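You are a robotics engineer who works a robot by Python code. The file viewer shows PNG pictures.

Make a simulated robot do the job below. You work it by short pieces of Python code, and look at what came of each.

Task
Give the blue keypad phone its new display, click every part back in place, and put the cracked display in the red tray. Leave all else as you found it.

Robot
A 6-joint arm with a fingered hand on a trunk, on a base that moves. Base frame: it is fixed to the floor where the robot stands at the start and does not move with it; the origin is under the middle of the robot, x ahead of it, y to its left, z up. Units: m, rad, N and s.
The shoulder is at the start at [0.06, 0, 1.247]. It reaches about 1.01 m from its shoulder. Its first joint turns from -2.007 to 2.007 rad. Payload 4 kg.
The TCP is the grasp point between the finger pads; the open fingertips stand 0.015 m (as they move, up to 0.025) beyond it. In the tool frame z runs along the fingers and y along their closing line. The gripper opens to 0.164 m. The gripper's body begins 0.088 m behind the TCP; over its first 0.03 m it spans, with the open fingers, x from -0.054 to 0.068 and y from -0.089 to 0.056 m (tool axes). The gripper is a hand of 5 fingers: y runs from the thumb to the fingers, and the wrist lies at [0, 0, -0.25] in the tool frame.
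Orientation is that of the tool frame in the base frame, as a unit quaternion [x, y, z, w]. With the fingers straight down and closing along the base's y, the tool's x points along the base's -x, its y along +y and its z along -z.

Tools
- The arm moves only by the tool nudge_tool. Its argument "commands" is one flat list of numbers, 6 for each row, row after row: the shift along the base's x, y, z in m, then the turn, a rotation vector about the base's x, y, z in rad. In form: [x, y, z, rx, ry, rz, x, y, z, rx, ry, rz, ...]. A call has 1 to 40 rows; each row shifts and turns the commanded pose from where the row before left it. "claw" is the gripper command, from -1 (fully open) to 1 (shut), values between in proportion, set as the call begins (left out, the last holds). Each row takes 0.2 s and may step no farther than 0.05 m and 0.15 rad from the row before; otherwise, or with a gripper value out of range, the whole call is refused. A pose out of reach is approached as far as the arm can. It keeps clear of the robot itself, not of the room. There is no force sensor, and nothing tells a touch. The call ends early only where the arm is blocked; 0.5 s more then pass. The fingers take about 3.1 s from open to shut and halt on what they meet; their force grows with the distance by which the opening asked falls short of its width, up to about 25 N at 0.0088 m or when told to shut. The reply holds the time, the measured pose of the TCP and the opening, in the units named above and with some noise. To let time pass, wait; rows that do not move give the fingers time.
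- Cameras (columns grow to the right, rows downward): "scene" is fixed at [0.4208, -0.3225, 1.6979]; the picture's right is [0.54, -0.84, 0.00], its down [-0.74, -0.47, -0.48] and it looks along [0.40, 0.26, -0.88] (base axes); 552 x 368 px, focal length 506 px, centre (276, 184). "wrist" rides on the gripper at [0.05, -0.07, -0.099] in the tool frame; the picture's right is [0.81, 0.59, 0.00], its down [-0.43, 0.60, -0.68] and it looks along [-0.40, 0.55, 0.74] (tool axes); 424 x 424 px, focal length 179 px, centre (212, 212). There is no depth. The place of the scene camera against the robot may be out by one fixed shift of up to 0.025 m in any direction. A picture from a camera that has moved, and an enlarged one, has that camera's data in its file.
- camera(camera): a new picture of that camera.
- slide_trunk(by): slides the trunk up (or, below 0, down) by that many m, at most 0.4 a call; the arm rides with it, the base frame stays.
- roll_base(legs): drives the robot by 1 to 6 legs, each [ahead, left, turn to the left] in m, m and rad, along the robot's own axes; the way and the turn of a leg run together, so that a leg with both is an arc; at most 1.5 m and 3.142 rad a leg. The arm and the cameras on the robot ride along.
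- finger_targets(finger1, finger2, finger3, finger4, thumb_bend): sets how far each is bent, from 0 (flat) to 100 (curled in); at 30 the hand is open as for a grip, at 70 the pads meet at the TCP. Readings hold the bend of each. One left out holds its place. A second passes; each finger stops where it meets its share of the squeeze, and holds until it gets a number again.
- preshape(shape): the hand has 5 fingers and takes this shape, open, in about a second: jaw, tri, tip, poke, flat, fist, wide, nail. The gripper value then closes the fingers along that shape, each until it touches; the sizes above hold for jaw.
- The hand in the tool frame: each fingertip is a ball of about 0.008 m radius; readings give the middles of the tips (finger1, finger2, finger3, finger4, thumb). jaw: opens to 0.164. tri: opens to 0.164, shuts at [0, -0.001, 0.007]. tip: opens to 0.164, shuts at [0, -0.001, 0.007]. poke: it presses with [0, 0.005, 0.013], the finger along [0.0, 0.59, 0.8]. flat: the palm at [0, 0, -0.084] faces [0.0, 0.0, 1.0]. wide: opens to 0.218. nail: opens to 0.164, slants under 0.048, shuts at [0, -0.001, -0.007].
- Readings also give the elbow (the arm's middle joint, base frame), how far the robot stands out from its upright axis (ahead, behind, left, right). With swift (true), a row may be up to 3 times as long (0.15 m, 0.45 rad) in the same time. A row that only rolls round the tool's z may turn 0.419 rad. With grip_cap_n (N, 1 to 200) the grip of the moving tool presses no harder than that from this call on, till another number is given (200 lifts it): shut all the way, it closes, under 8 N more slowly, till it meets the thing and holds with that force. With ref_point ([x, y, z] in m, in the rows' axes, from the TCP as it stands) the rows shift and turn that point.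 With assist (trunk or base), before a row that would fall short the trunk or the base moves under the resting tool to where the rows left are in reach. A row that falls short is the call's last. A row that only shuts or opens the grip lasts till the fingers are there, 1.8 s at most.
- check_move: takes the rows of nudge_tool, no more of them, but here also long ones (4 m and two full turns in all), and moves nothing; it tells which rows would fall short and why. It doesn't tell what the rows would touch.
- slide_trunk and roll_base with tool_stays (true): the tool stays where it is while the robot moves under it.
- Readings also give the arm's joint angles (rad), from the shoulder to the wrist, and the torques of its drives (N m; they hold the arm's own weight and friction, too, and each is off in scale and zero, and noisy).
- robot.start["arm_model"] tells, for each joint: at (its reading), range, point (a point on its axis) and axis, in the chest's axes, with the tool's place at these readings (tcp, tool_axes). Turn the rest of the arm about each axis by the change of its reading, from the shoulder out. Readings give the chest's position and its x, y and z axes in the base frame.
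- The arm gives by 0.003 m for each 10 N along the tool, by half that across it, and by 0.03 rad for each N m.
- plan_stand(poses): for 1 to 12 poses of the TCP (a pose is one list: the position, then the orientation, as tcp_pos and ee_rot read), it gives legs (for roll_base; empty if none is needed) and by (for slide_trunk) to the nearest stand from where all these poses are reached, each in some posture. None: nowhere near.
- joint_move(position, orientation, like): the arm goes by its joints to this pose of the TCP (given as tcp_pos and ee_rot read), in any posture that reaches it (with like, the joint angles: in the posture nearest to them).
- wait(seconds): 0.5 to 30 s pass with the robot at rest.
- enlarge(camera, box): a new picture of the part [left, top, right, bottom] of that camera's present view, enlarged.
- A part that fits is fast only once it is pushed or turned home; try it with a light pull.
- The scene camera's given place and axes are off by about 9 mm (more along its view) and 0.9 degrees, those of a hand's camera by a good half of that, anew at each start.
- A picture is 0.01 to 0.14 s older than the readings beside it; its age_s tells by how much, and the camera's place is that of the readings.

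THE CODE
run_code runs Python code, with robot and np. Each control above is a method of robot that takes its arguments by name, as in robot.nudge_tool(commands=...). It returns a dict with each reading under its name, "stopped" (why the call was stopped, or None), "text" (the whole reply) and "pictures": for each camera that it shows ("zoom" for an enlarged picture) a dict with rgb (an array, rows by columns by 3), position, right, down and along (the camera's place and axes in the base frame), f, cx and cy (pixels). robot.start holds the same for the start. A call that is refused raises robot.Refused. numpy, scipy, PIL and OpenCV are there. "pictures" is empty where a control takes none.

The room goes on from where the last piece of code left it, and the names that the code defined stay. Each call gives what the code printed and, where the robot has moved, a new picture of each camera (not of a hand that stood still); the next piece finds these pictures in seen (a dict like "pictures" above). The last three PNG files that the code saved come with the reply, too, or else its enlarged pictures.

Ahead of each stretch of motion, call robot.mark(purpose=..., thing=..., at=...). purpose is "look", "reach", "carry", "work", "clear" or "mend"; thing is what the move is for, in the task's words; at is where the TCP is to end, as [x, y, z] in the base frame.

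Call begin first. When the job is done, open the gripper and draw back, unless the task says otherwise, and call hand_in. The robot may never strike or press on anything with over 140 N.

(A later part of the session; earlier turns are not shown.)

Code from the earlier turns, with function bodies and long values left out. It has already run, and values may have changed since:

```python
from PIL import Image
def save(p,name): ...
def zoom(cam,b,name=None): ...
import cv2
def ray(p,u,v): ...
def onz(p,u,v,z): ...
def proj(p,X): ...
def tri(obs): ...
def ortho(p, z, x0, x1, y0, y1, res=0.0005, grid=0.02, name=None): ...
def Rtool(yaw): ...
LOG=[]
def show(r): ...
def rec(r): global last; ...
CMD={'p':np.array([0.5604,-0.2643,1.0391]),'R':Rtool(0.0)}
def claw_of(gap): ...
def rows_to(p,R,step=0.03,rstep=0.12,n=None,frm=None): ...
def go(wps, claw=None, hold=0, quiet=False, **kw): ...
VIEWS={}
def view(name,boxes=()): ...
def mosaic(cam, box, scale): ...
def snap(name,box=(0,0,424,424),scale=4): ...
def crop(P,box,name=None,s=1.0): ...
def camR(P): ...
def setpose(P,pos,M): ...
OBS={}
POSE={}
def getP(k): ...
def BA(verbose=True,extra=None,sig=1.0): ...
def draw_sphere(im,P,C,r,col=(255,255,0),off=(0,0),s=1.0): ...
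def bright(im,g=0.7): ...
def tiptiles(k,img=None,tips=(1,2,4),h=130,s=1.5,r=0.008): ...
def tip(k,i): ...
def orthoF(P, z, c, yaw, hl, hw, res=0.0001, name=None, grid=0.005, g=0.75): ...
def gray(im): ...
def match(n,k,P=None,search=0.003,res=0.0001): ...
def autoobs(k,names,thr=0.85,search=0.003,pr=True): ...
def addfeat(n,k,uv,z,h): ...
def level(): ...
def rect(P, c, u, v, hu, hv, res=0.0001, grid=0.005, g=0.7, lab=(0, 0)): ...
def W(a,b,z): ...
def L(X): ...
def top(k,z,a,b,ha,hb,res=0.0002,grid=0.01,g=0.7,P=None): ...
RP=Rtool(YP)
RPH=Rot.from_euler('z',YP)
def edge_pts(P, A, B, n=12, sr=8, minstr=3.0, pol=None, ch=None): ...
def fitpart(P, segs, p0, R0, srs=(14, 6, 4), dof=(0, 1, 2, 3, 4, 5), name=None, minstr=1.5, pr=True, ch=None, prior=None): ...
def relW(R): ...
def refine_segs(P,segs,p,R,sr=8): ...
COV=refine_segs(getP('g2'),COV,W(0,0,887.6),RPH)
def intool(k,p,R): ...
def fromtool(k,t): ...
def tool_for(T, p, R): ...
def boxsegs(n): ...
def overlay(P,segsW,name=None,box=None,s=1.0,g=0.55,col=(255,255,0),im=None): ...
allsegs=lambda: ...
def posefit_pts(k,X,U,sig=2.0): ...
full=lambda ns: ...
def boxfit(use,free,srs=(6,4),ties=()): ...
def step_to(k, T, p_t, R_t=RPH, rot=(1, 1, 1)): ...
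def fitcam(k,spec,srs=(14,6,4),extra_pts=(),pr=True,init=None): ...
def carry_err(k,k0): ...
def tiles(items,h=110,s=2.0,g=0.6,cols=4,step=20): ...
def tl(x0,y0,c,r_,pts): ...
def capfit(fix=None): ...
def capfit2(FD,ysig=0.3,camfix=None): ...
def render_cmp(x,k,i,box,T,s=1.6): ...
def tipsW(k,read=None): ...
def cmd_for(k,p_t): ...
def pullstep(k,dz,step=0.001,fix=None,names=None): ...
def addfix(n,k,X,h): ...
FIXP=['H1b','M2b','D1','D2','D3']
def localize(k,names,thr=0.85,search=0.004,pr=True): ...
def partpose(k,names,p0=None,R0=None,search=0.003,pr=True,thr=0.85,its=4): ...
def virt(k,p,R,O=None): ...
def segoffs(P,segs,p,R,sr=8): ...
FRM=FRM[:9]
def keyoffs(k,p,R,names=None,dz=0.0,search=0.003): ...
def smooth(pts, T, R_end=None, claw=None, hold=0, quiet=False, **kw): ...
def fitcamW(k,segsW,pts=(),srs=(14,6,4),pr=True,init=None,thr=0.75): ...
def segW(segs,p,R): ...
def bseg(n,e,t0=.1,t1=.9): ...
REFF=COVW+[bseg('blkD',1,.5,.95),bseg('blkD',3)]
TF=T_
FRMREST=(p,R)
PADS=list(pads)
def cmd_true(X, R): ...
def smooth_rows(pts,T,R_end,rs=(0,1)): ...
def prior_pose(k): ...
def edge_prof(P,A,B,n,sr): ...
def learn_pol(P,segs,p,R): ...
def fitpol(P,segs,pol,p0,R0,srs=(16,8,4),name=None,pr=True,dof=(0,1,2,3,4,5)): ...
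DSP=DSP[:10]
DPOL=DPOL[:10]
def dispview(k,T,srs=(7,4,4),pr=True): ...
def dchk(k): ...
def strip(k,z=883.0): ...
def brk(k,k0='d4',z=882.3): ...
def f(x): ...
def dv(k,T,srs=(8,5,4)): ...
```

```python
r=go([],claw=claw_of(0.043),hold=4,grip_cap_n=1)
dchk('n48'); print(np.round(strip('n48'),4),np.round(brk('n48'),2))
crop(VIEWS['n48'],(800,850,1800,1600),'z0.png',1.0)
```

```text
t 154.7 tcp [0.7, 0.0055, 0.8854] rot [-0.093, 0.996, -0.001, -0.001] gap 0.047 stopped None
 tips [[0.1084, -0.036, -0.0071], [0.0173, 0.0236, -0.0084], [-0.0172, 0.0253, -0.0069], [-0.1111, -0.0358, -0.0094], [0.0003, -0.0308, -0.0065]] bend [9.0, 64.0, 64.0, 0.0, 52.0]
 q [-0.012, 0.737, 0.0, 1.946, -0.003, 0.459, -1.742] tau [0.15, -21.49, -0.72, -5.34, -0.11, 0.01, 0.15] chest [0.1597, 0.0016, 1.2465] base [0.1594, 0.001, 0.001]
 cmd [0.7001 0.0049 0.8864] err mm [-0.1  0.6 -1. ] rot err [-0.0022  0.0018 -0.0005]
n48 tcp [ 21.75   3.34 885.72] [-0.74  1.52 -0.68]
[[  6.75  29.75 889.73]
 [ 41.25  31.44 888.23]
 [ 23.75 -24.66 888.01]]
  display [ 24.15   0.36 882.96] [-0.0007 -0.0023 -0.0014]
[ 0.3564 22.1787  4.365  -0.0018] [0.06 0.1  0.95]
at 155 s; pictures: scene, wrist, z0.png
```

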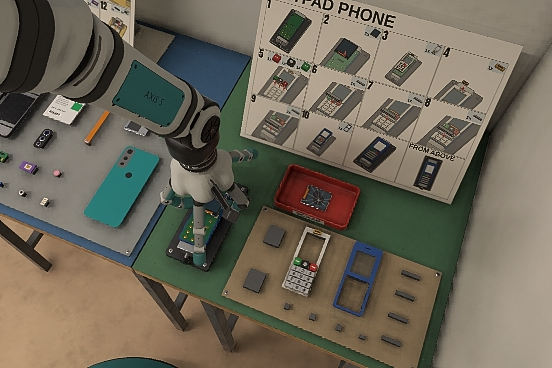

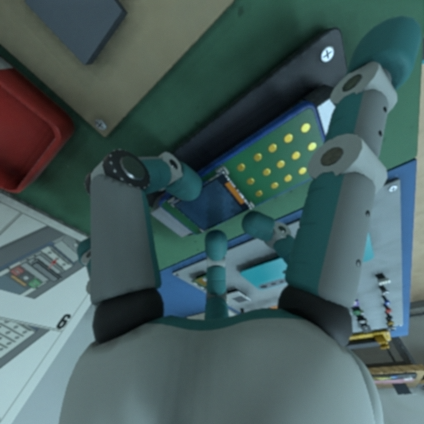

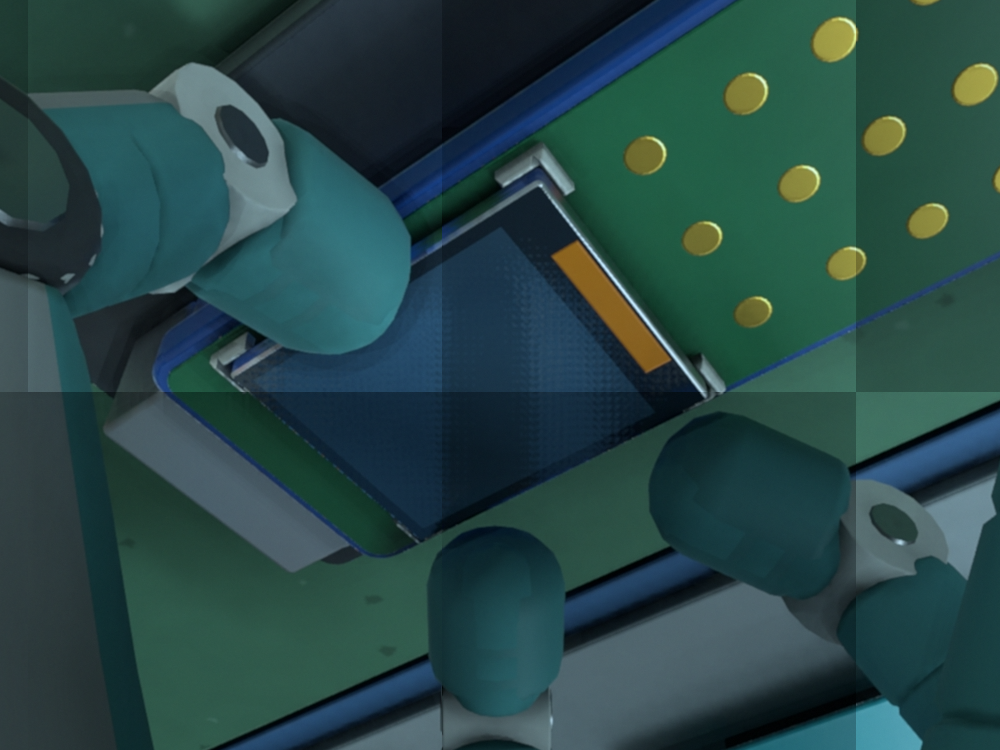

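```python
r=go([],claw=claw_of(0.051),hold=2,grip_cap_n=25,quiet=True)
dchk('n49'); print(np.round(strip('n49'),4),np.round(brk('n49'),2))
# earlier pinches on the cover: did it shift?
for k in ['v3','g1','g2']:
    p,R=fitpart(getP(k),COV,W(0,0,887.6),RPH,srs=(8,5,4),pr=False); print(k,L(p),relW(R),list(OBS.get(k,{})))
ims=[]
for k in ['d6','n5','n29']:
    im=top(k,880,24,0,36,28,res=0.00012,grid=0.01,g=0.55); cv2.putText(im,k,(150,60),0,1,(255,255,0),2); ims.append(im)
Image.fromarray(np.hstack(ims)).save('z0.png')
```

```text
n49 tcp [ 21.77   3.41 885.8 ] [-0.74  1.6  -0.6 ]
[[  5.16  32.82 887.5 ]
 [ 43.36  32.92 886.  ]
 [ 24.27 -27.18 887.69]]
  display [ 24.14   0.35 882.97] [-0.0005 -0.0021 -0.0012]
[ 0.3545 22.191   4.3676 -0.0023] [0.06 0.06 0.95]
v3 [ -0.05   0.02 887.52] [ 0.0007 -0.0015 -0.0005] ['red', 'green', 'black', 'crack', 'k3', 'k2', 'k1', 'k6', 'k5', 'k9', 'k8', 'k7', 'kh', 'k0', 'ks', 'slot', 'Wfr', 'Wnl', 'Kfr', 'Knr', 'H1']
g1 [  0.09   0.02 887.56] [0.0017 0.     0.0005] ['H1', 'red', 'black', 'green', 'crack', 'k3', 'k2', 'k6', 'k5', 'k9', 'k8', 'k7', 'kh', 'k0', 'ks', 'slot', 'Knr', 'Kfr']
g2 [  0.08   0.02 887.56] [0.0006 0.0008 0.0004] ['H1', 'red', 'black', 'green', 'crack', 'k3', 'k2', 'k6', 'k5', 'k9', 'k8', 'k7', 'kh', 'k0', 'ks']
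at 156 s; pictures: scene, wrist, z0.png
```

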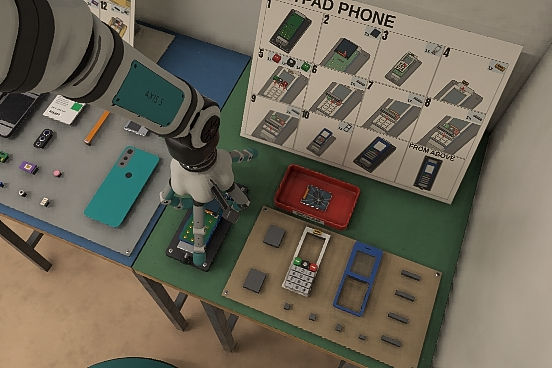

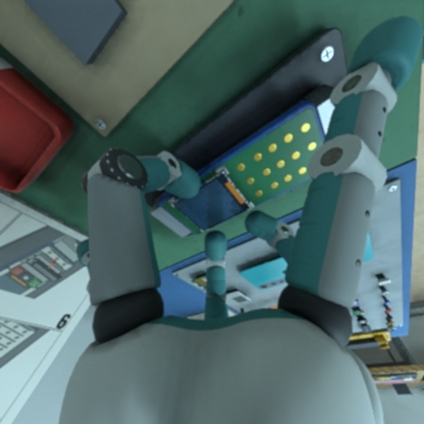

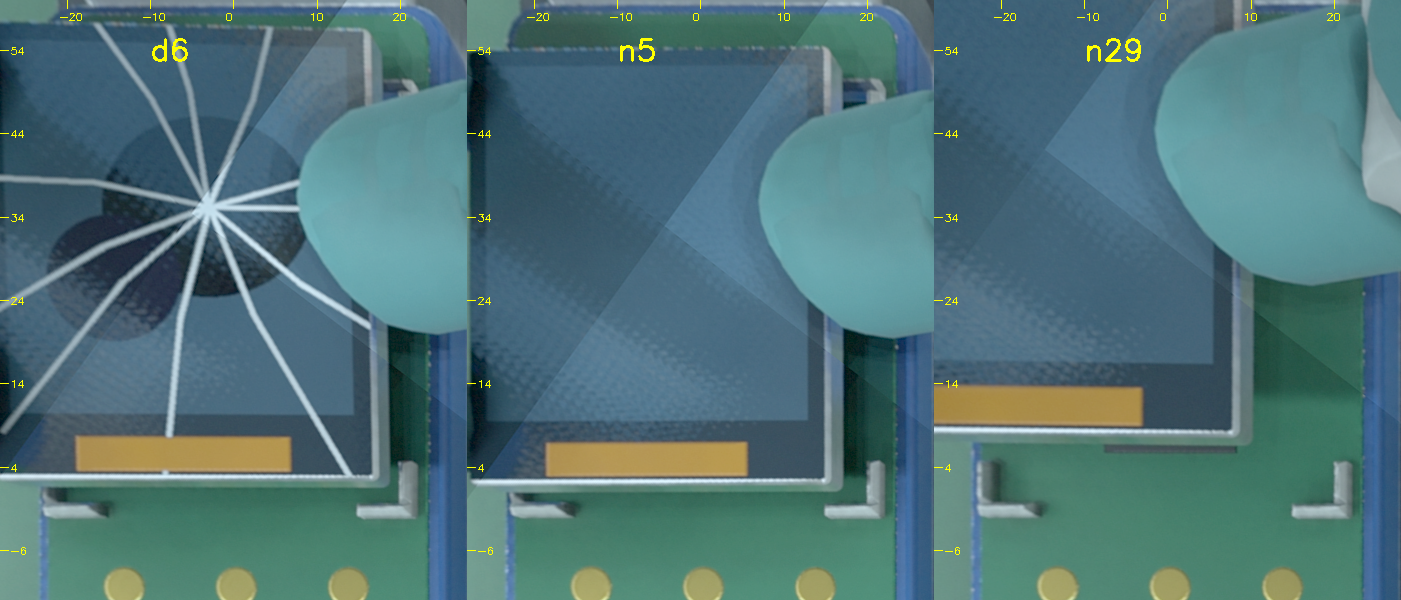

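```python
ims=[]
for k in ['d3','d4','d5']:
    print(k,tipsW(k)[[1,2,4]].tolist(),VIEWS[k]['read']['bend'],VIEWS[k]['read']['joint torques'])
    im=top(k,883,24,0,32,30,res=0.00012,grid=0.01,g=0.55); cv2.putText(im,k,(150,60),0,1,(255,255,0),2); ims.append(im)
Image.fromarray(np.hstack(ims)).save('z0.png')
print(robot.start['text'][:3000])
```

```text
d3 [[7.91, 26.12, 891.06], [42.11, 25.99, 890.86], [24.27, -26.7, 890.92]] [0.0, 65.0, 65.0, 0.0, 53.0] [1.25, -19.54, -0.62, -4.21, -0.17, 0.0, 0.11]
d4 [[4.4, 29.29, 887.25], [42.9, 29.87, 887.19], [24.58, -29.21, 889.76]] [0.0, 62.0, 62.0, 0.0, 52.0] [0.18, -21.96, -0.71, -5.49, -0.22, -0.08, 0.2]
d5 [[8.88, 26.4, 888.25], [38.98, 25.83, 887.55], [24.52, -25.33, 888.29]] [14.0, 66.0, 66.0, 15.0, 53.0] [1.4, -20.84, -0.43, -4.89, -0.3, 0.06, 0.09]
clock: 0.0
tcp_pos: [0.4036, -0.2623, 1.0367]
ee_rot: [0.0, 1.0, 0.0, 0.0]
finger_gap: 0.1642
shape: jaw
bend: [30.0, 30.0, 30.0, 30.0, 30.0]
fingertips: [[0.0847, -0.0281, 0.0072], [0.0529, 0.073, 0.007], [-0.0526, 0.0732, 0.0074], [-0.0846, -0.0283, 0.0077], [0.0005, -0.0904, 0.0068]]
joint angles: [0.656, 0.3, 0.0, 2.142, 0.0, 0.7, -2.227]
joint torques: [0.06, -16.18, -0.6, -7.28, -0.09, 0.02, 0.13]
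elbow: [0.1714, -0.086, 1.5701]
trunk travel left (down, up): [-0.775, 0.215]
robot x, y, heading: [0.0009, -0.0012, 0.002]
stands out: [0.5, 0.308, 0.308, 0.363]
chest position: [0.0011, 0.0002, 1.2467]
chest axes: [[1.0, 0.0, -0.0009], [0.0, 1.0, 0.0001], [0.0009, -0.0001, 1.0]]
at 156 s; pictures: z0.png
```

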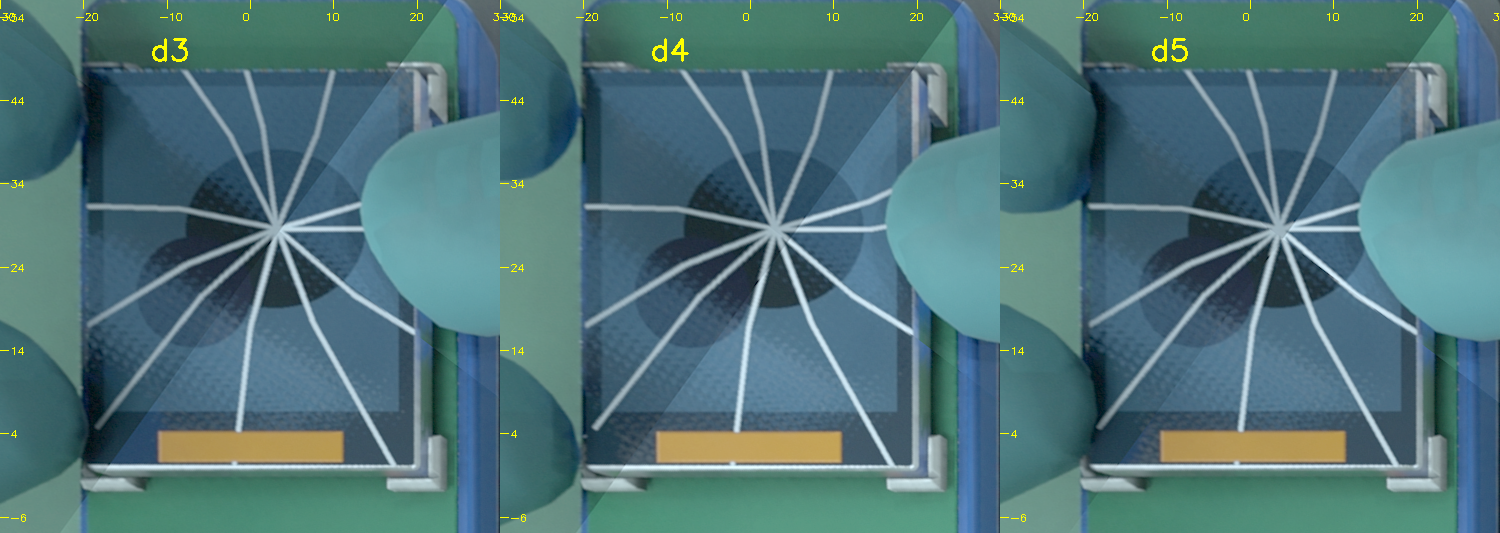

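```python
robot.mark(purpose='mend',thing='new display',at=[float(x) for x in W(21.8,1.4,898)])
r=go([(W(22.4,-0.3,885.8),RP,0.001)],claw=claw_of(0.048),quiet=True)
r=go([],claw=claw_of(0.030),hold=3,grip_cap_n=8,quiet=True)
r=rec(robot.finger_targets(finger1=0,finger4=0))
P=snap('n50',(0,0,400,300),6); localize('n50',FIXP+PADS,thr=0.8,pr=False)
p,R=fitpol(getP('n50'),DSP,DPOL,W(24.1,0.2,883.1),RPH,srs=(8,5,4),name='z0.png'); print(L(POSE['n50'][0]),L(p),relW(R))
print(np.round(R.inv().apply([W(*t)-p for t in tipsW('n50')])*1e3,1).tolist(),last['bend'])
T_=intool('n50',p,R)
```

```text
fit n 104 med 0.1 [(0, 13, -0.0), (1, 4, 0.3), (2, 4, 0.0), (3, 21, 0.0), (4, 22, -0.0), (5, 7, -0.0), (6, 14, -0.1), (7, 10, -0.1), (8, 3, 0.4), (9, 6, 0.0)]
[ 21.76   2.64 885.49] [ 24.09  -0.15 883.12] [ 0.0175 -0.001   0.0075]
[[-103.8, -26.3, 0.2], [-14.0, 26.6, 5.2], [14.2, 26.3, 5.1], [100.0, -27.4, -1.7], [-0.3, -25.0, 6.3]] [15.0, 67.0, 67.0, 17.0, 53.0]
at 160 s; pictures: scene, wrist, z0.png
```

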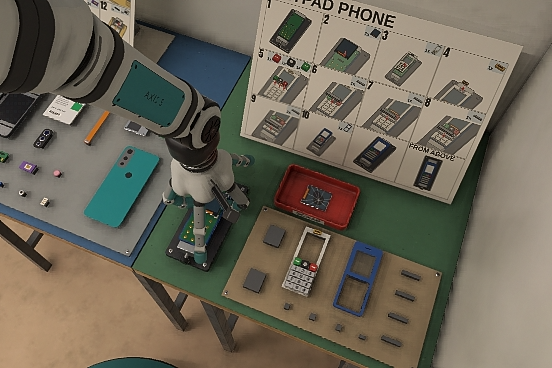

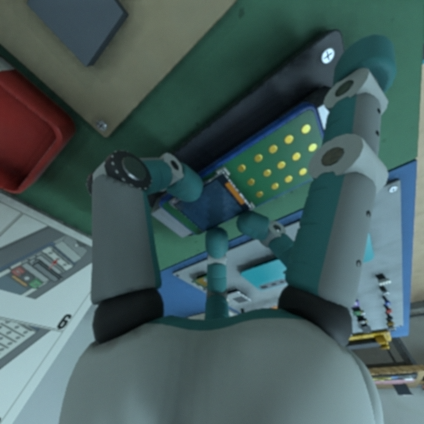

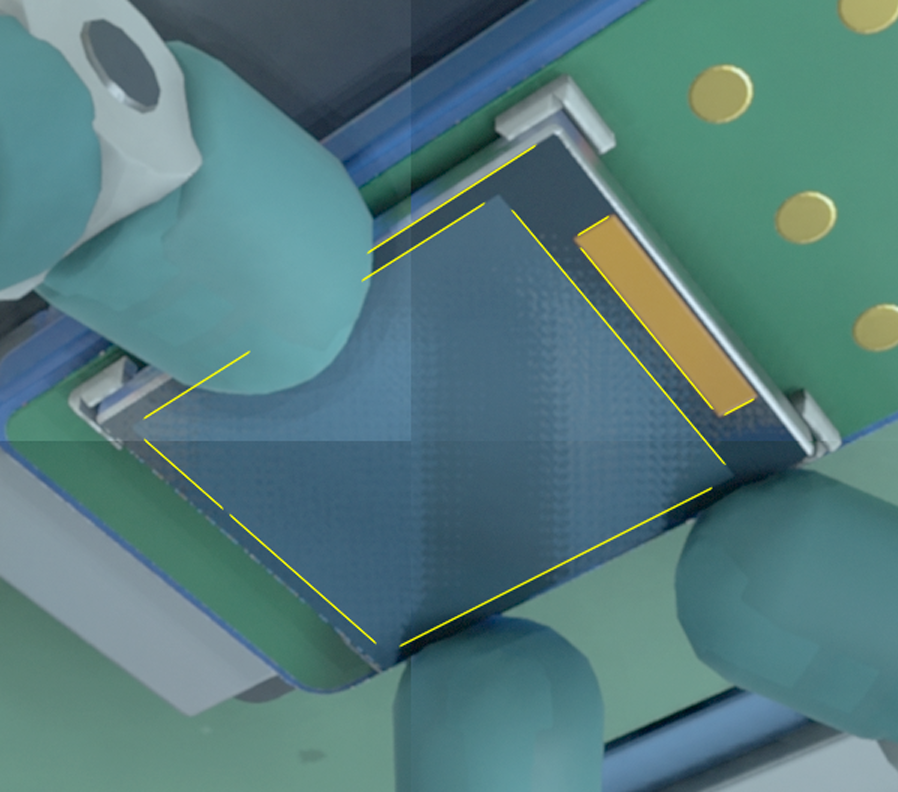

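```python
r=go([(CMD['p']+np.array([0,0,0.003]),None,0.0015),(CMD['p']+np.array([0,0,0.015]),None,0.004)],quiet=True)
T_=dv('n51',T_)
```

```text
n51 tcp [ 21.41   2.52 899.95] [-0.99  2.82 -0.85] 18
fit n 103 med 0.1 [(0, 13, 0.0), (1, 4, 0.2), (2, 4, 0.1), (3, 21, 0.0), (4, 21, -0.0), (5, 7, -0.0), (6, 14, -0.1), (7, 10, -0.2), (8, 3, 0.4), (9, 6, -0.0)]
 display [ 23.5   -0.85 897.03] [ 0.0475 -0.0025  0.004 ]
[[-13.9, 27.3, 5.0], [14.3, 27.1, 4.8], [0.1, -24.6, 7.5]] [-2.07  3.51  2.76] [14.0, 67.0, 67.0, 18.0, 52.0] [-78.89 -28.58 898.97]
at 161 s; pictures: scene, wrist, z0.png
```

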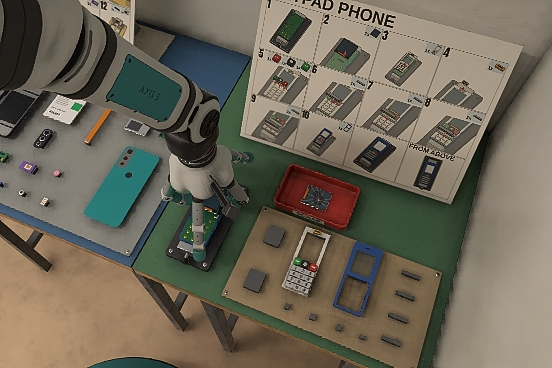

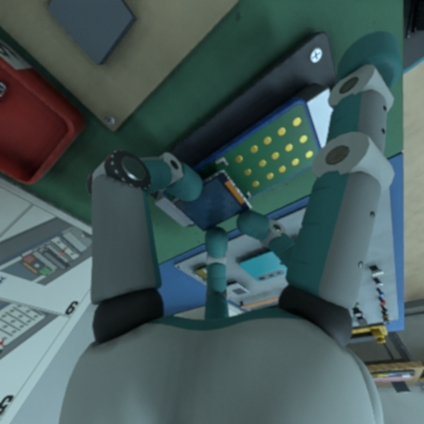

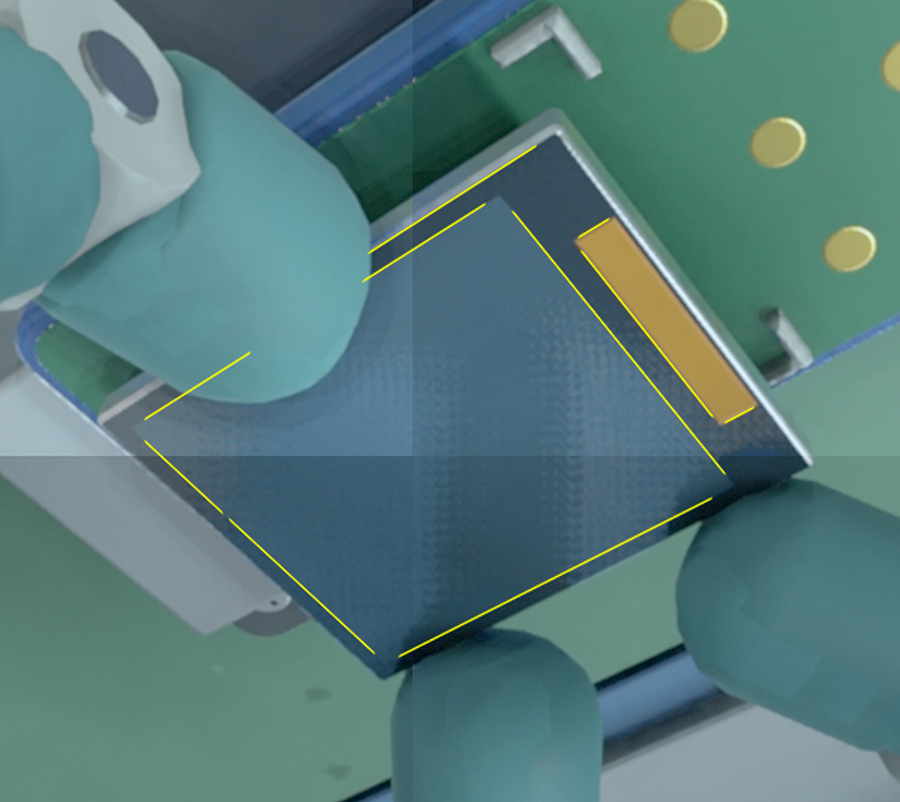

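```python
cp,cR=step_to('n51',T_,W(23.7,0.3,886.1),rot=(1,0,1))
robot.mark(purpose='carry',thing='new display',at=[float(x) for x in cp-np.array([0,0,0.001])])
r=smooth([cp],1.2,R_end=cR,quiet=True)
T_=dv('n52',T_)
```

```text
n52 tcp [ 21.91   3.9  889.7 ] [-0.7   2.9  -0.01] 17
fit n 104 med 0.09 [(0, 13, -0.1), (1, 4, 0.3), (2, 4, 0.1), (3, 21, 0.0), (4, 22, -0.0), (5, 7, 0.0), (6, 14, -0.0), (7, 10, -0.1), (8, 3, 0.3), (9, 6, 0.1)]
 display [ 23.94   0.33 887.02] [0.0023 0.001  0.0018]
[[-13.8, 27.4, 4.9], [14.4, 27.1, 4.8], [0.2, -24.5, 7.4]] [-2.03  3.58  2.67] [14.0, 67.0, 67.0, 18.0, 52.0] [-78.46 -26.99 890.4 ]
at 162 s; pictures: scene, wrist, z0.png
```

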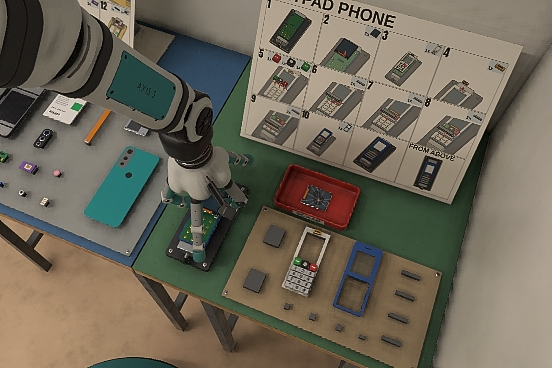

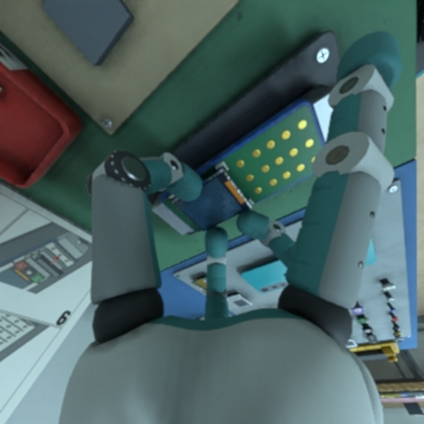

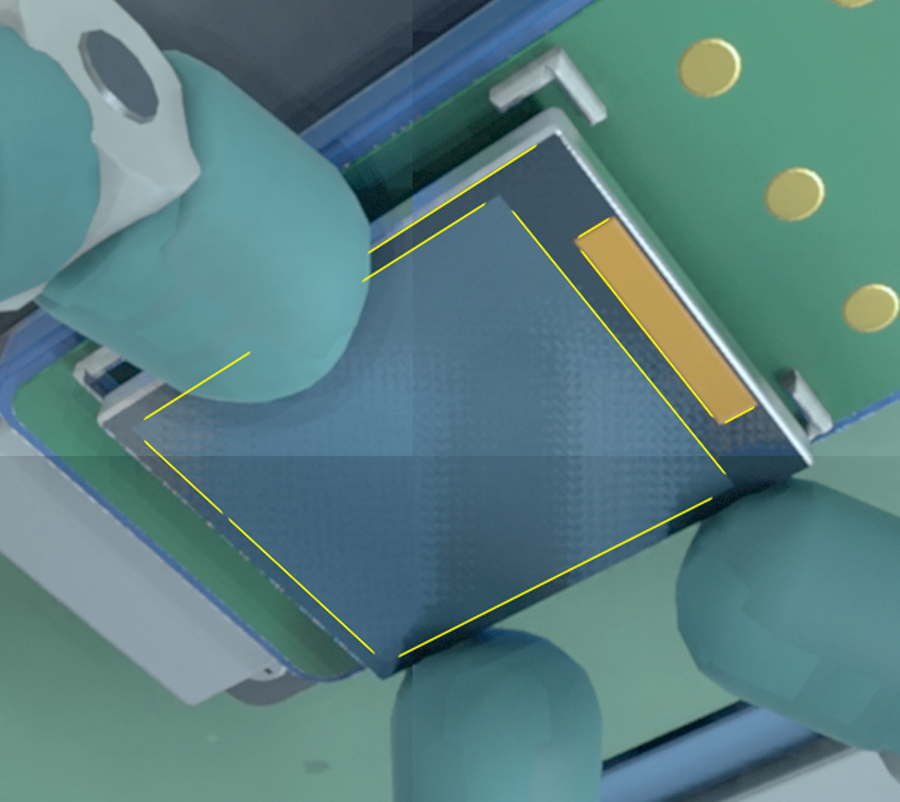

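```python
r=go([(CMD['p']+RPH.apply(np.array([0.1,-0.2,-2.2])*1e-3),None,0.0012)],quiet=True)
T_=dv('n53',T_)
```

```text
n53 tcp [ 21.77   3.23 886.89] [-0.94  2.44 -0.62] 17
fit n 104 med 0.09 [(0, 13, -0.1), (1, 4, 0.3), (2, 4, 0.0), (3, 21, 0.1), (4, 22, -0.0), (5, 7, 0.0), (6, 14, -0.1), (7, 10, -0.1), (8, 3, 0.3), (9, 6, 0.0)]
 display [ 23.8   -0.34 884.22] [0.0014 0.0014 0.0022]
[[-13.8, 27.4, 4.9], [14.4, 27.1, 4.8], [0.2, -24.5, 7.4]] [-2.03  3.58  2.66] [14.0, 67.0, 67.0, 18.0, 52.0] [-78.58 -27.71 887.65]
at 163 s; pictures: scene, wrist, z0.png
```

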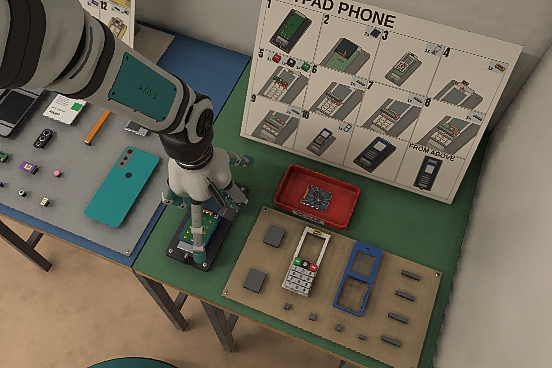

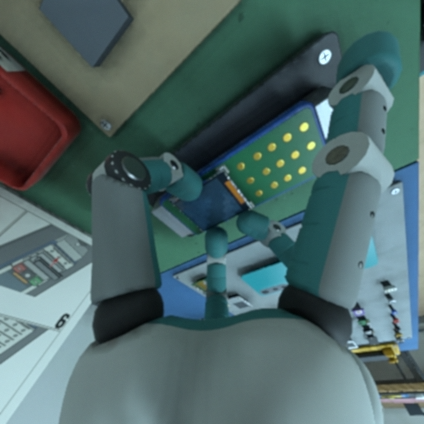

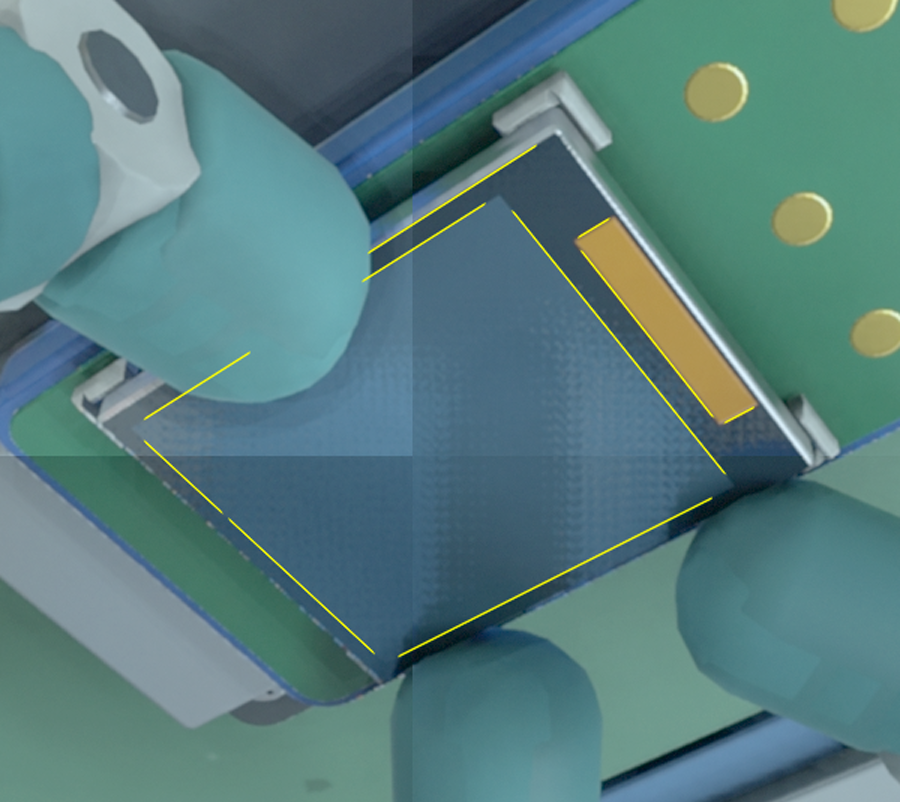

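```python
robot.mark(purpose='clear',thing='new display',at=[float(x) for x in CMD['p']])
r=go([],claw=claw_of(0.049),hold=3,grip_cap_n=25,quiet=True)
dchk('n54'); print(np.round(strip('n54'),4),np.round(brk('n54'),2))
crop(VIEWS['n54'],(800,850,1800,1600),'z0.png',1.0)
```

```text
n54 tcp [ 21.68   3.15 886.93] [-1.45  2.12 -0.57]
[[  4.44  32.95 887.77]
 [ 42.44  32.31 888.27]
 [ 23.74 -27.12 890.57]]
  display [ 23.75  -0.41 883.04] [-0.0005 -0.0022 -0.0023]
[-0.3299 22.1891  3.9903 -0.0016] [-0.06 -0.14  0.83]
at 165 s; pictures: scene, wrist, z0.png
```

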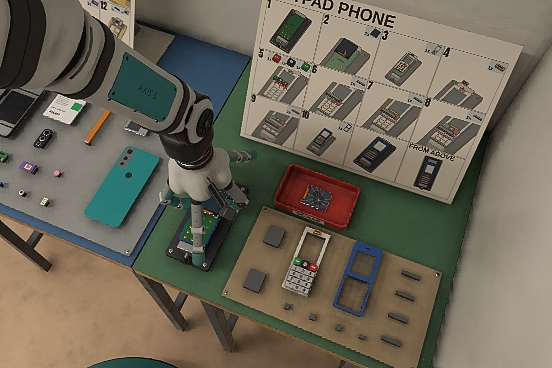

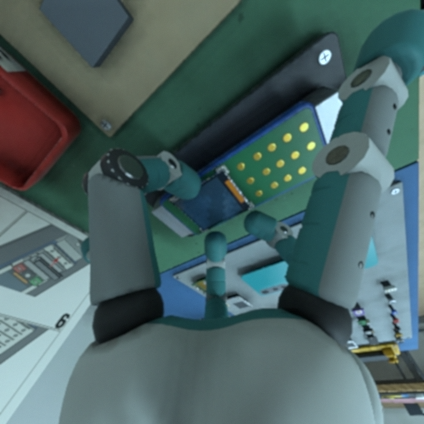

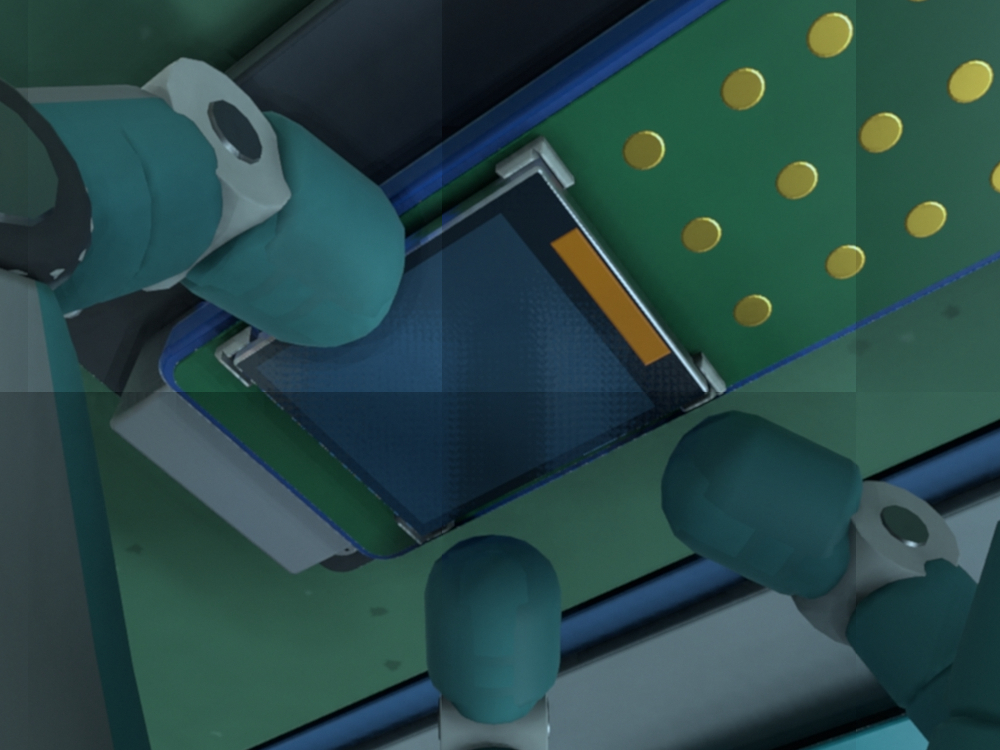

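```python
robot.mark(purpose='work',thing='new display',at=[float(x) for x in W(21.7,-1,887)])
r=go([(CMD['p']+np.array([0,0,0.004]),None,0.004),(W(22,-2,894),RP,0.004)],quiet=True)
r=go([(W(22.2,-2.6,892),RP,0.0008),(W(22.2,-2.6,890),RP,0.001)],claw=claw_of(0.022),quiet=True)
r=go([(W(22.2,-2.6,886.3),RP,0.0012)],hold=2)
dchk('n55'); print(np.round(strip('n55'),4),np.round(brk('n55'),2))
crop(VIEWS['n55'],(800,850,1800,1600),'z0.png',1.0)
```

```text
t 169.3 tcp [0.6994, 0.0014, 0.887] rot [-0.092, 0.996, -0.001, -0.001] gap 0.0222 stopped None
 tips [[0.1086, -0.0349, -0.0073], [0.0107, 0.0149, -0.0081], [-0.0114, 0.015, -0.0074], [-0.1103, -0.0349, -0.0083], [0.0005, -0.0188, -0.0084]] bend [8.0, 71.0, 71.0, 2.0, 59.0]
 q [-0.003, 0.735, 0.0, 1.943, -0.003, 0.463, -1.749] tau [0.22, -19.43, -0.72, -4.99, -0.2, -0.18, 0.16] chest [0.1592, 0.0016, 1.2465] base [0.1594, 0.001, 0.001]
 cmd [0.7009 0.0007 0.8863] err mm [-1.5  0.7  0.7] rot err [-0.0022  0.0018 -0.0025]
n55 tcp [ 21.7   -0.6  887.49] [-0.87  1.87  1.19]
[[ 13.3   17.11 891.23]
 [ 35.4   17.21 890.54]
 [ 23.49 -16.59 891.64]]
  display [ 23.76  -0.5  883.14] [-0.0022  0.0021 -0.0012]
[-0.3554 22.1814  4.0636 -0.0019] [-0.06 -0.22  0.89]
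at 169 s; pictures: scene, wrist, z0.png
```

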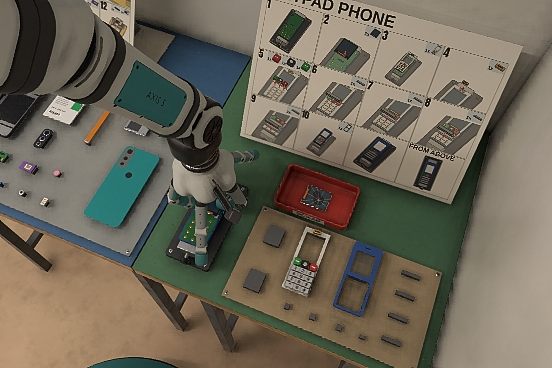

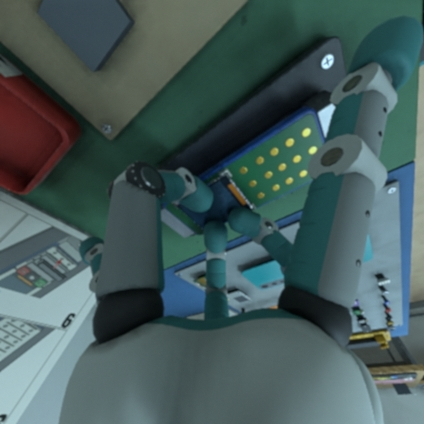

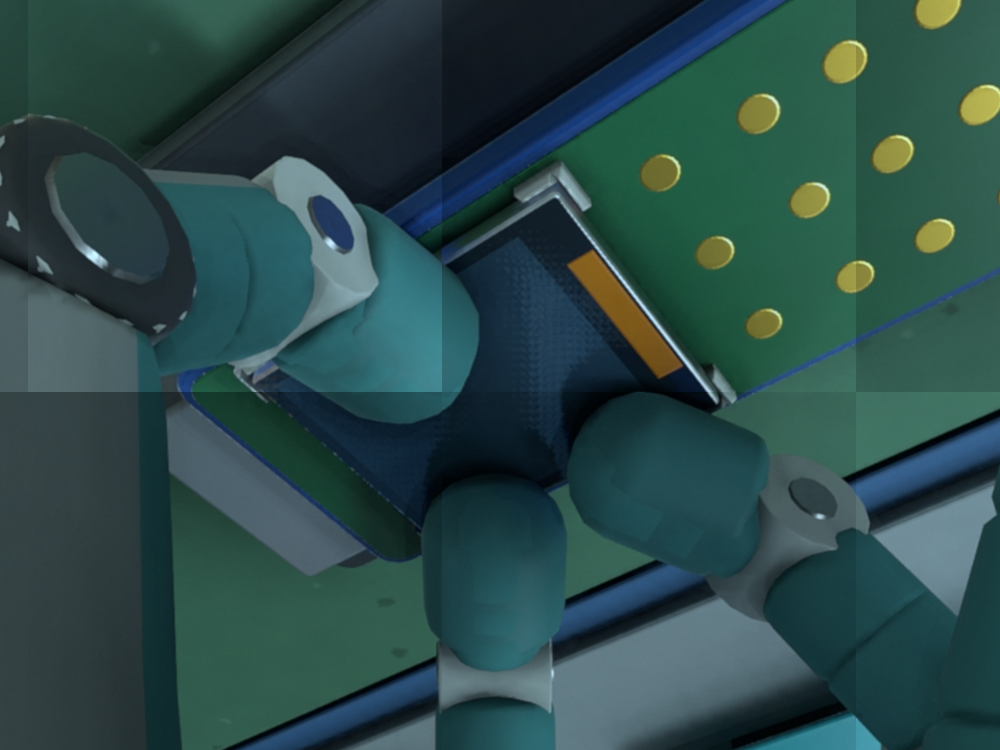

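```python
r=go([(W(22.2,-2.6,881.8),RP,0.0012)],hold=3)
dchk('n56'); print(np.round(strip('n56'),4),np.round(brk('n56'),2))
robot.mark(purpose='clear',thing='new display',at=[float(x) for x in W(21.7,-3,905)])
r=go([(W(22.2,-2.6,891),RP,0.0025)],quiet=True)
r=go([(W(21.7,-5,905),RP,0.005)],claw=claw_of(0.051),quiet=True)
dchk('n57'); print(np.round(strip('n57'),4),np.round(brk('n57'),2))
crop(VIEWS['n57'],(800,750,1800,1500),'z0.png',1.0)
```

```text
t 171.2 tcp [0.6997, 0.0013, 0.8868] rot [-0.093, 0.996, -0.001, 0.0] gap 0.0226 stopped None
 tips [[0.1086, -0.0349, -0.0073], [0.0107, 0.0149, -0.0081], [-0.0114, 0.015, -0.0074], [-0.1103, -0.0349, -0.0083], [0.0005, -0.0188, -0.0084]] bend [8.0, 71.0, 71.0, 2.0, 59.0]
 q [-0.003, 0.738, 0.0, 1.939, -0.002, 0.463, -1.752] tau [0.53, -15.4, -0.64, -3.64, -0.13, -0.55, 0.12] chest [0.1579, 0.0, 1.2464] base [0.1594, 0.001, 0.001]
 cmd [0.7009 0.0007 0.8818] err mm [-1.2  0.6  5. ] rot err [-0.002  -0.0002 -0.0005]
n56 tcp [ 22.    -0.74 887.23] [-0.54  1.79  5.43]
[[ 13.59  16.97 890.96]
 [ 35.69  17.07 890.31]
 [ 23.8  -16.73 891.38]]
  display [ 23.88  -0.49 883.12] [-0.0022  0.0021 -0.0017]
[-0.3616 22.161   4.1732 -0.0023] [-0.02 -0.22  0.91]
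n57 tcp [ 21.3   -2.65 904.35] [-0.82  2.24 -0.65]
[[  5.    26.56 906.52]
 [ 44.1   26.86 906.1 ]
 [ 23.71 -32.84 905.6 ]]
  display [ 23.87  -0.36 883.01] [-0.0011  0.0006 -0.0011]
[-0.311  22.1755  4.121  -0.0025] [-0.02 -0.14  0.88]
at 174 s; pictures: scene, wrist, z0.png
```

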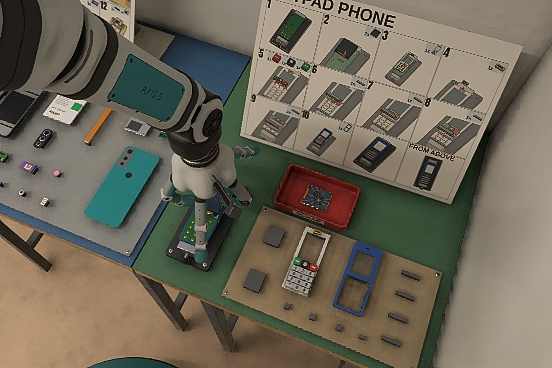

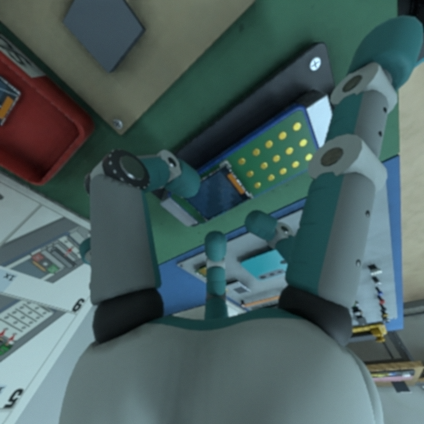

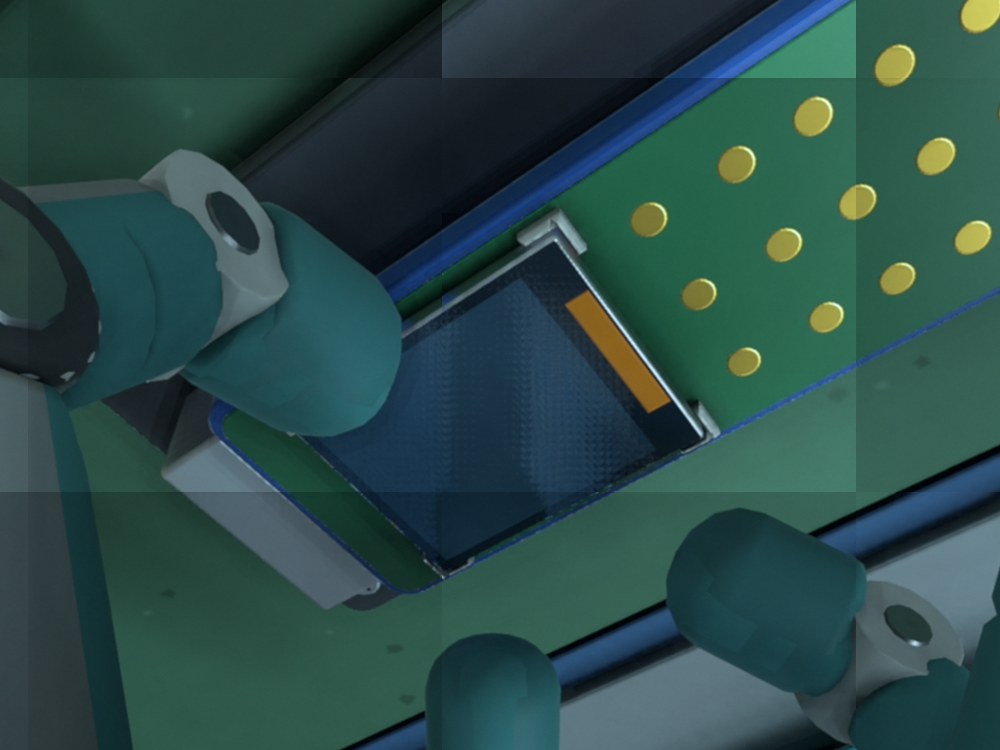

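```python
print(L(FRMREST[0]),relW(FRMREST[1]),L(VIEWS['f13']['cmd'][0]),np.round(RPH.inv().apply((VIEWS['f13']['cmd'][1]*RP.inv()).as_rotvec()),4), np.round(TF[0]*1e3,2))
robot.mark(purpose='reach',thing='key frame',at=[float(x) for x in W(13.8,-191.6,868)])
r=smooth([W(17,-100,906),W(12.9,-185,888),W(12.7,-193.0,875.5)],2.6,claw=claw_of(0.053),quiet=True)
snap('f14',(0,0,400,300),6)
fitcamW('f14',REFF,['M2','H3'],init=carry_err('f14','f11'))
p,R=fitpart(getP('f14'),FRM,*FRMREST,srs=(10,6,4),name='z0.png'); print(L(p),relW(R))
print(keyoffs('f14',p,R)); print(tipsW('f14')-L(p))
```

```text
[  -7.49 -191.99  864.45] [-0.0004 -0.0088  0.0037] [  12.45 -193.39  868.84] [-0.009   0.0083  0.0052] [21.28 -0.17  3.64]
f14 n 113 ['M2'] med 0.35 tcp [  13.19 -192.42  874.75] -cmd [ 0.37  0.66 -0.75] [-0.0025 -0.0025 -0.0013]
fit n 85 med 0.09 per seg [(0, 21, -0.0), (1, 7, -0.1), (2, 4, 0.2), (3, 5, 0.2), (4, 5, -0.0), (5, 4, 0.3), (6, 26, -0.0), (7, 9, 0.1), (8, 4, -0.3)]
[  -7.45 -192.06  864.61] [-0.0007 -0.0063  0.0047]
{'red': [0.49, -1.13, 1.0], 'green': [0.27, -0.55, 0.99], 'black': [0.45, -0.84, 0.99], 'k1': [0.3, -1.3, 0.99], 'k2': [0.35, -1.33, 0.99], 'k3': [0.34, -1.29, 0.9], 'k5': [0.35, -1.55, 0.99], 'k6': [0.39, -1.53, 0.99], 'k7': [0.28, -1.74, 0.99], 'k9': [0.31, -1.72, 0.99], 'k8': [0.29, -1.73, 0.99], 'kh': [0.34, -1.83, 0.99], 'k0': [0.32, -1.83, 0.96], 'ear': [0.22, 0.34, 0.89]}
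[[-85.71 -32.31  12.95]
 [  2.98  30.86   9.52]
 [ 42.68  29.91  10.92]
 [133.19 -32.6   14.51]
 [ 22.8  -32.06  10.63]]
at 177 s; pictures: scene, wrist, z0.png
```

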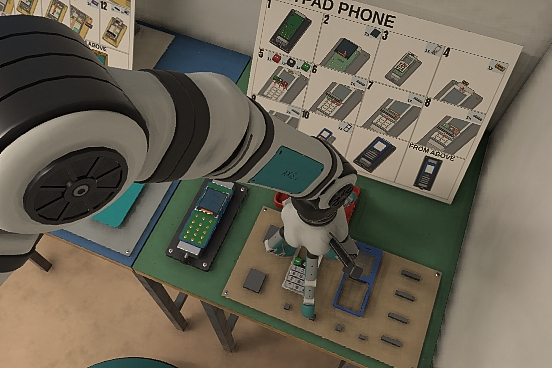

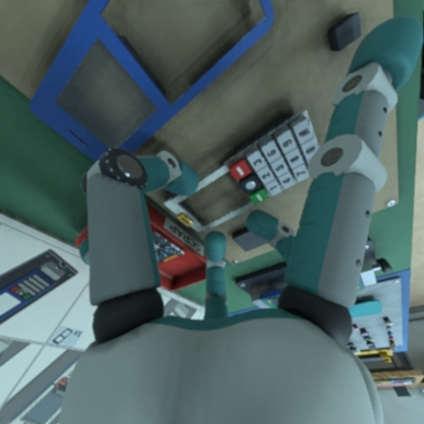

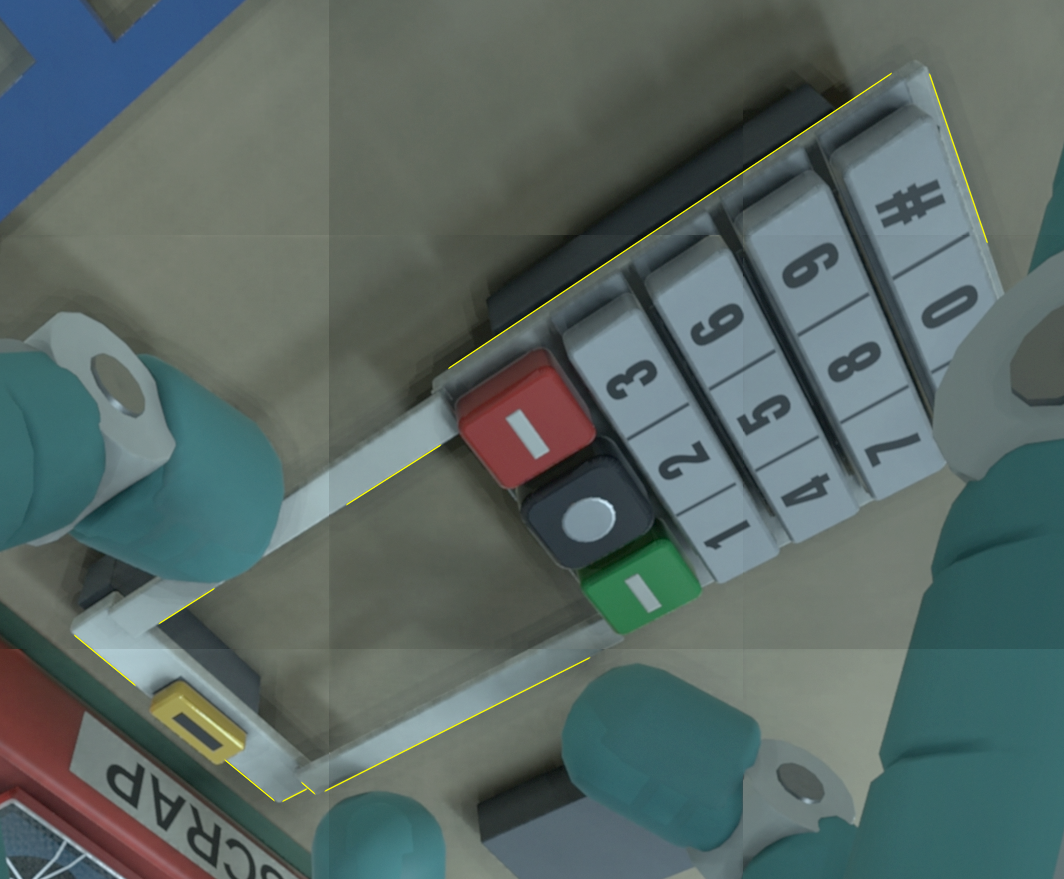

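```python
FRMREST=(p,R)
r=go([(CMD['p']+RPH.apply(np.array([0.5,0.7,-6.6])*1e-3),None,0.0022)],claw=claw_of(0.050),quiet=True)
r=go([],claw=claw_of(0.030),hold=3,grip_cap_n=6,quiet=True)
def fv(k,k0,p0,R0,rest=True):
    snap(k,(0,0,400,300),6)
    if rest: fitcamW(k,REFF,['M2','H3'],init=carry_err(k,k0))
    else:
        localize(k,FIXP+['H1','M2']+PADS,thr=0.85,pr=False); print(k,'tcp',L(POSE[k][0]),np.round(RPH.inv().apply(POSE[k][0]-CMD['p'])*1e3,2),list(OBS[k]))
    if p0 is None: p0,R0=fromtool(k,TF)
    p,R=fitpart(getP(k),FRM,p0,R0,srs=(10,6,4),name='z0.png'); print(' frame',L(p),relW(R))
    print(np.round(R.inv().apply([W(*t)-p for t in tipsW(k)])*1e3,1).tolist(),LOG[-1]['bend'])
    return p,R
p,R=fv('f15','f14',*FRMREST); print(keyoffs('f15',p,R))
```

```text
f15 n 113 ['M2'] med 0.36 tcp [  12.91 -190.84  868.2 ] -cmd [-0.56  1.38 -0.7 ] [-0.0034 -0.0028 -0.0013]
fit n 79 med 0.1 per seg [(0, 15, -0.0), (1, 7, -0.2), (2, 4, 0.1), (3, 5, 0.4), (4, 5, -0.0), (5, 4, 0.1), (6, 26, -0.0), (7, 9, 0.0), (8, 4, -0.5)]
 frame [  -7.65 -192.04  864.67] [ 0.0062 -0.0069  0.0099]
[[-80.4, -28.8, 2.3], [6.1, 27.3, 6.0], [41.7, 27.2, 6.0], [125.5, -31.2, 1.1], [22.2, -26.6, 6.6]] [14.0, 64.0, 64.0, 14.0, 52.0]
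{'red': [0.51, -1.12, 1.0], 'green': [0.28, -0.53, 0.99], 'black': [0.46, -0.84, 0.99], 'k1': [0.31, -1.29, 0.99], 'k2': [0.36, -1.32, 0.99], 'k3': [0.36, -1.28, 0.9], 'k5': [0.36, -1.55, 0.99], 'k6': [0.4, -1.53, 0.99], 'k7': [0.29, -1.73, 1.0], 'k9': [0.33, -1.72, 0.99], 'k8': [0.29, -1.73, 0.99], 'kh': [0.36, -1.84, 0.98], 'k0': [0.33, -1.82, 0.89], 'ks': [0.56, -2.94, 0.77], 'ear': [0.19, 0.35, 0.86]}
at 179 s; pictures: scene, wrist, z0.png
```

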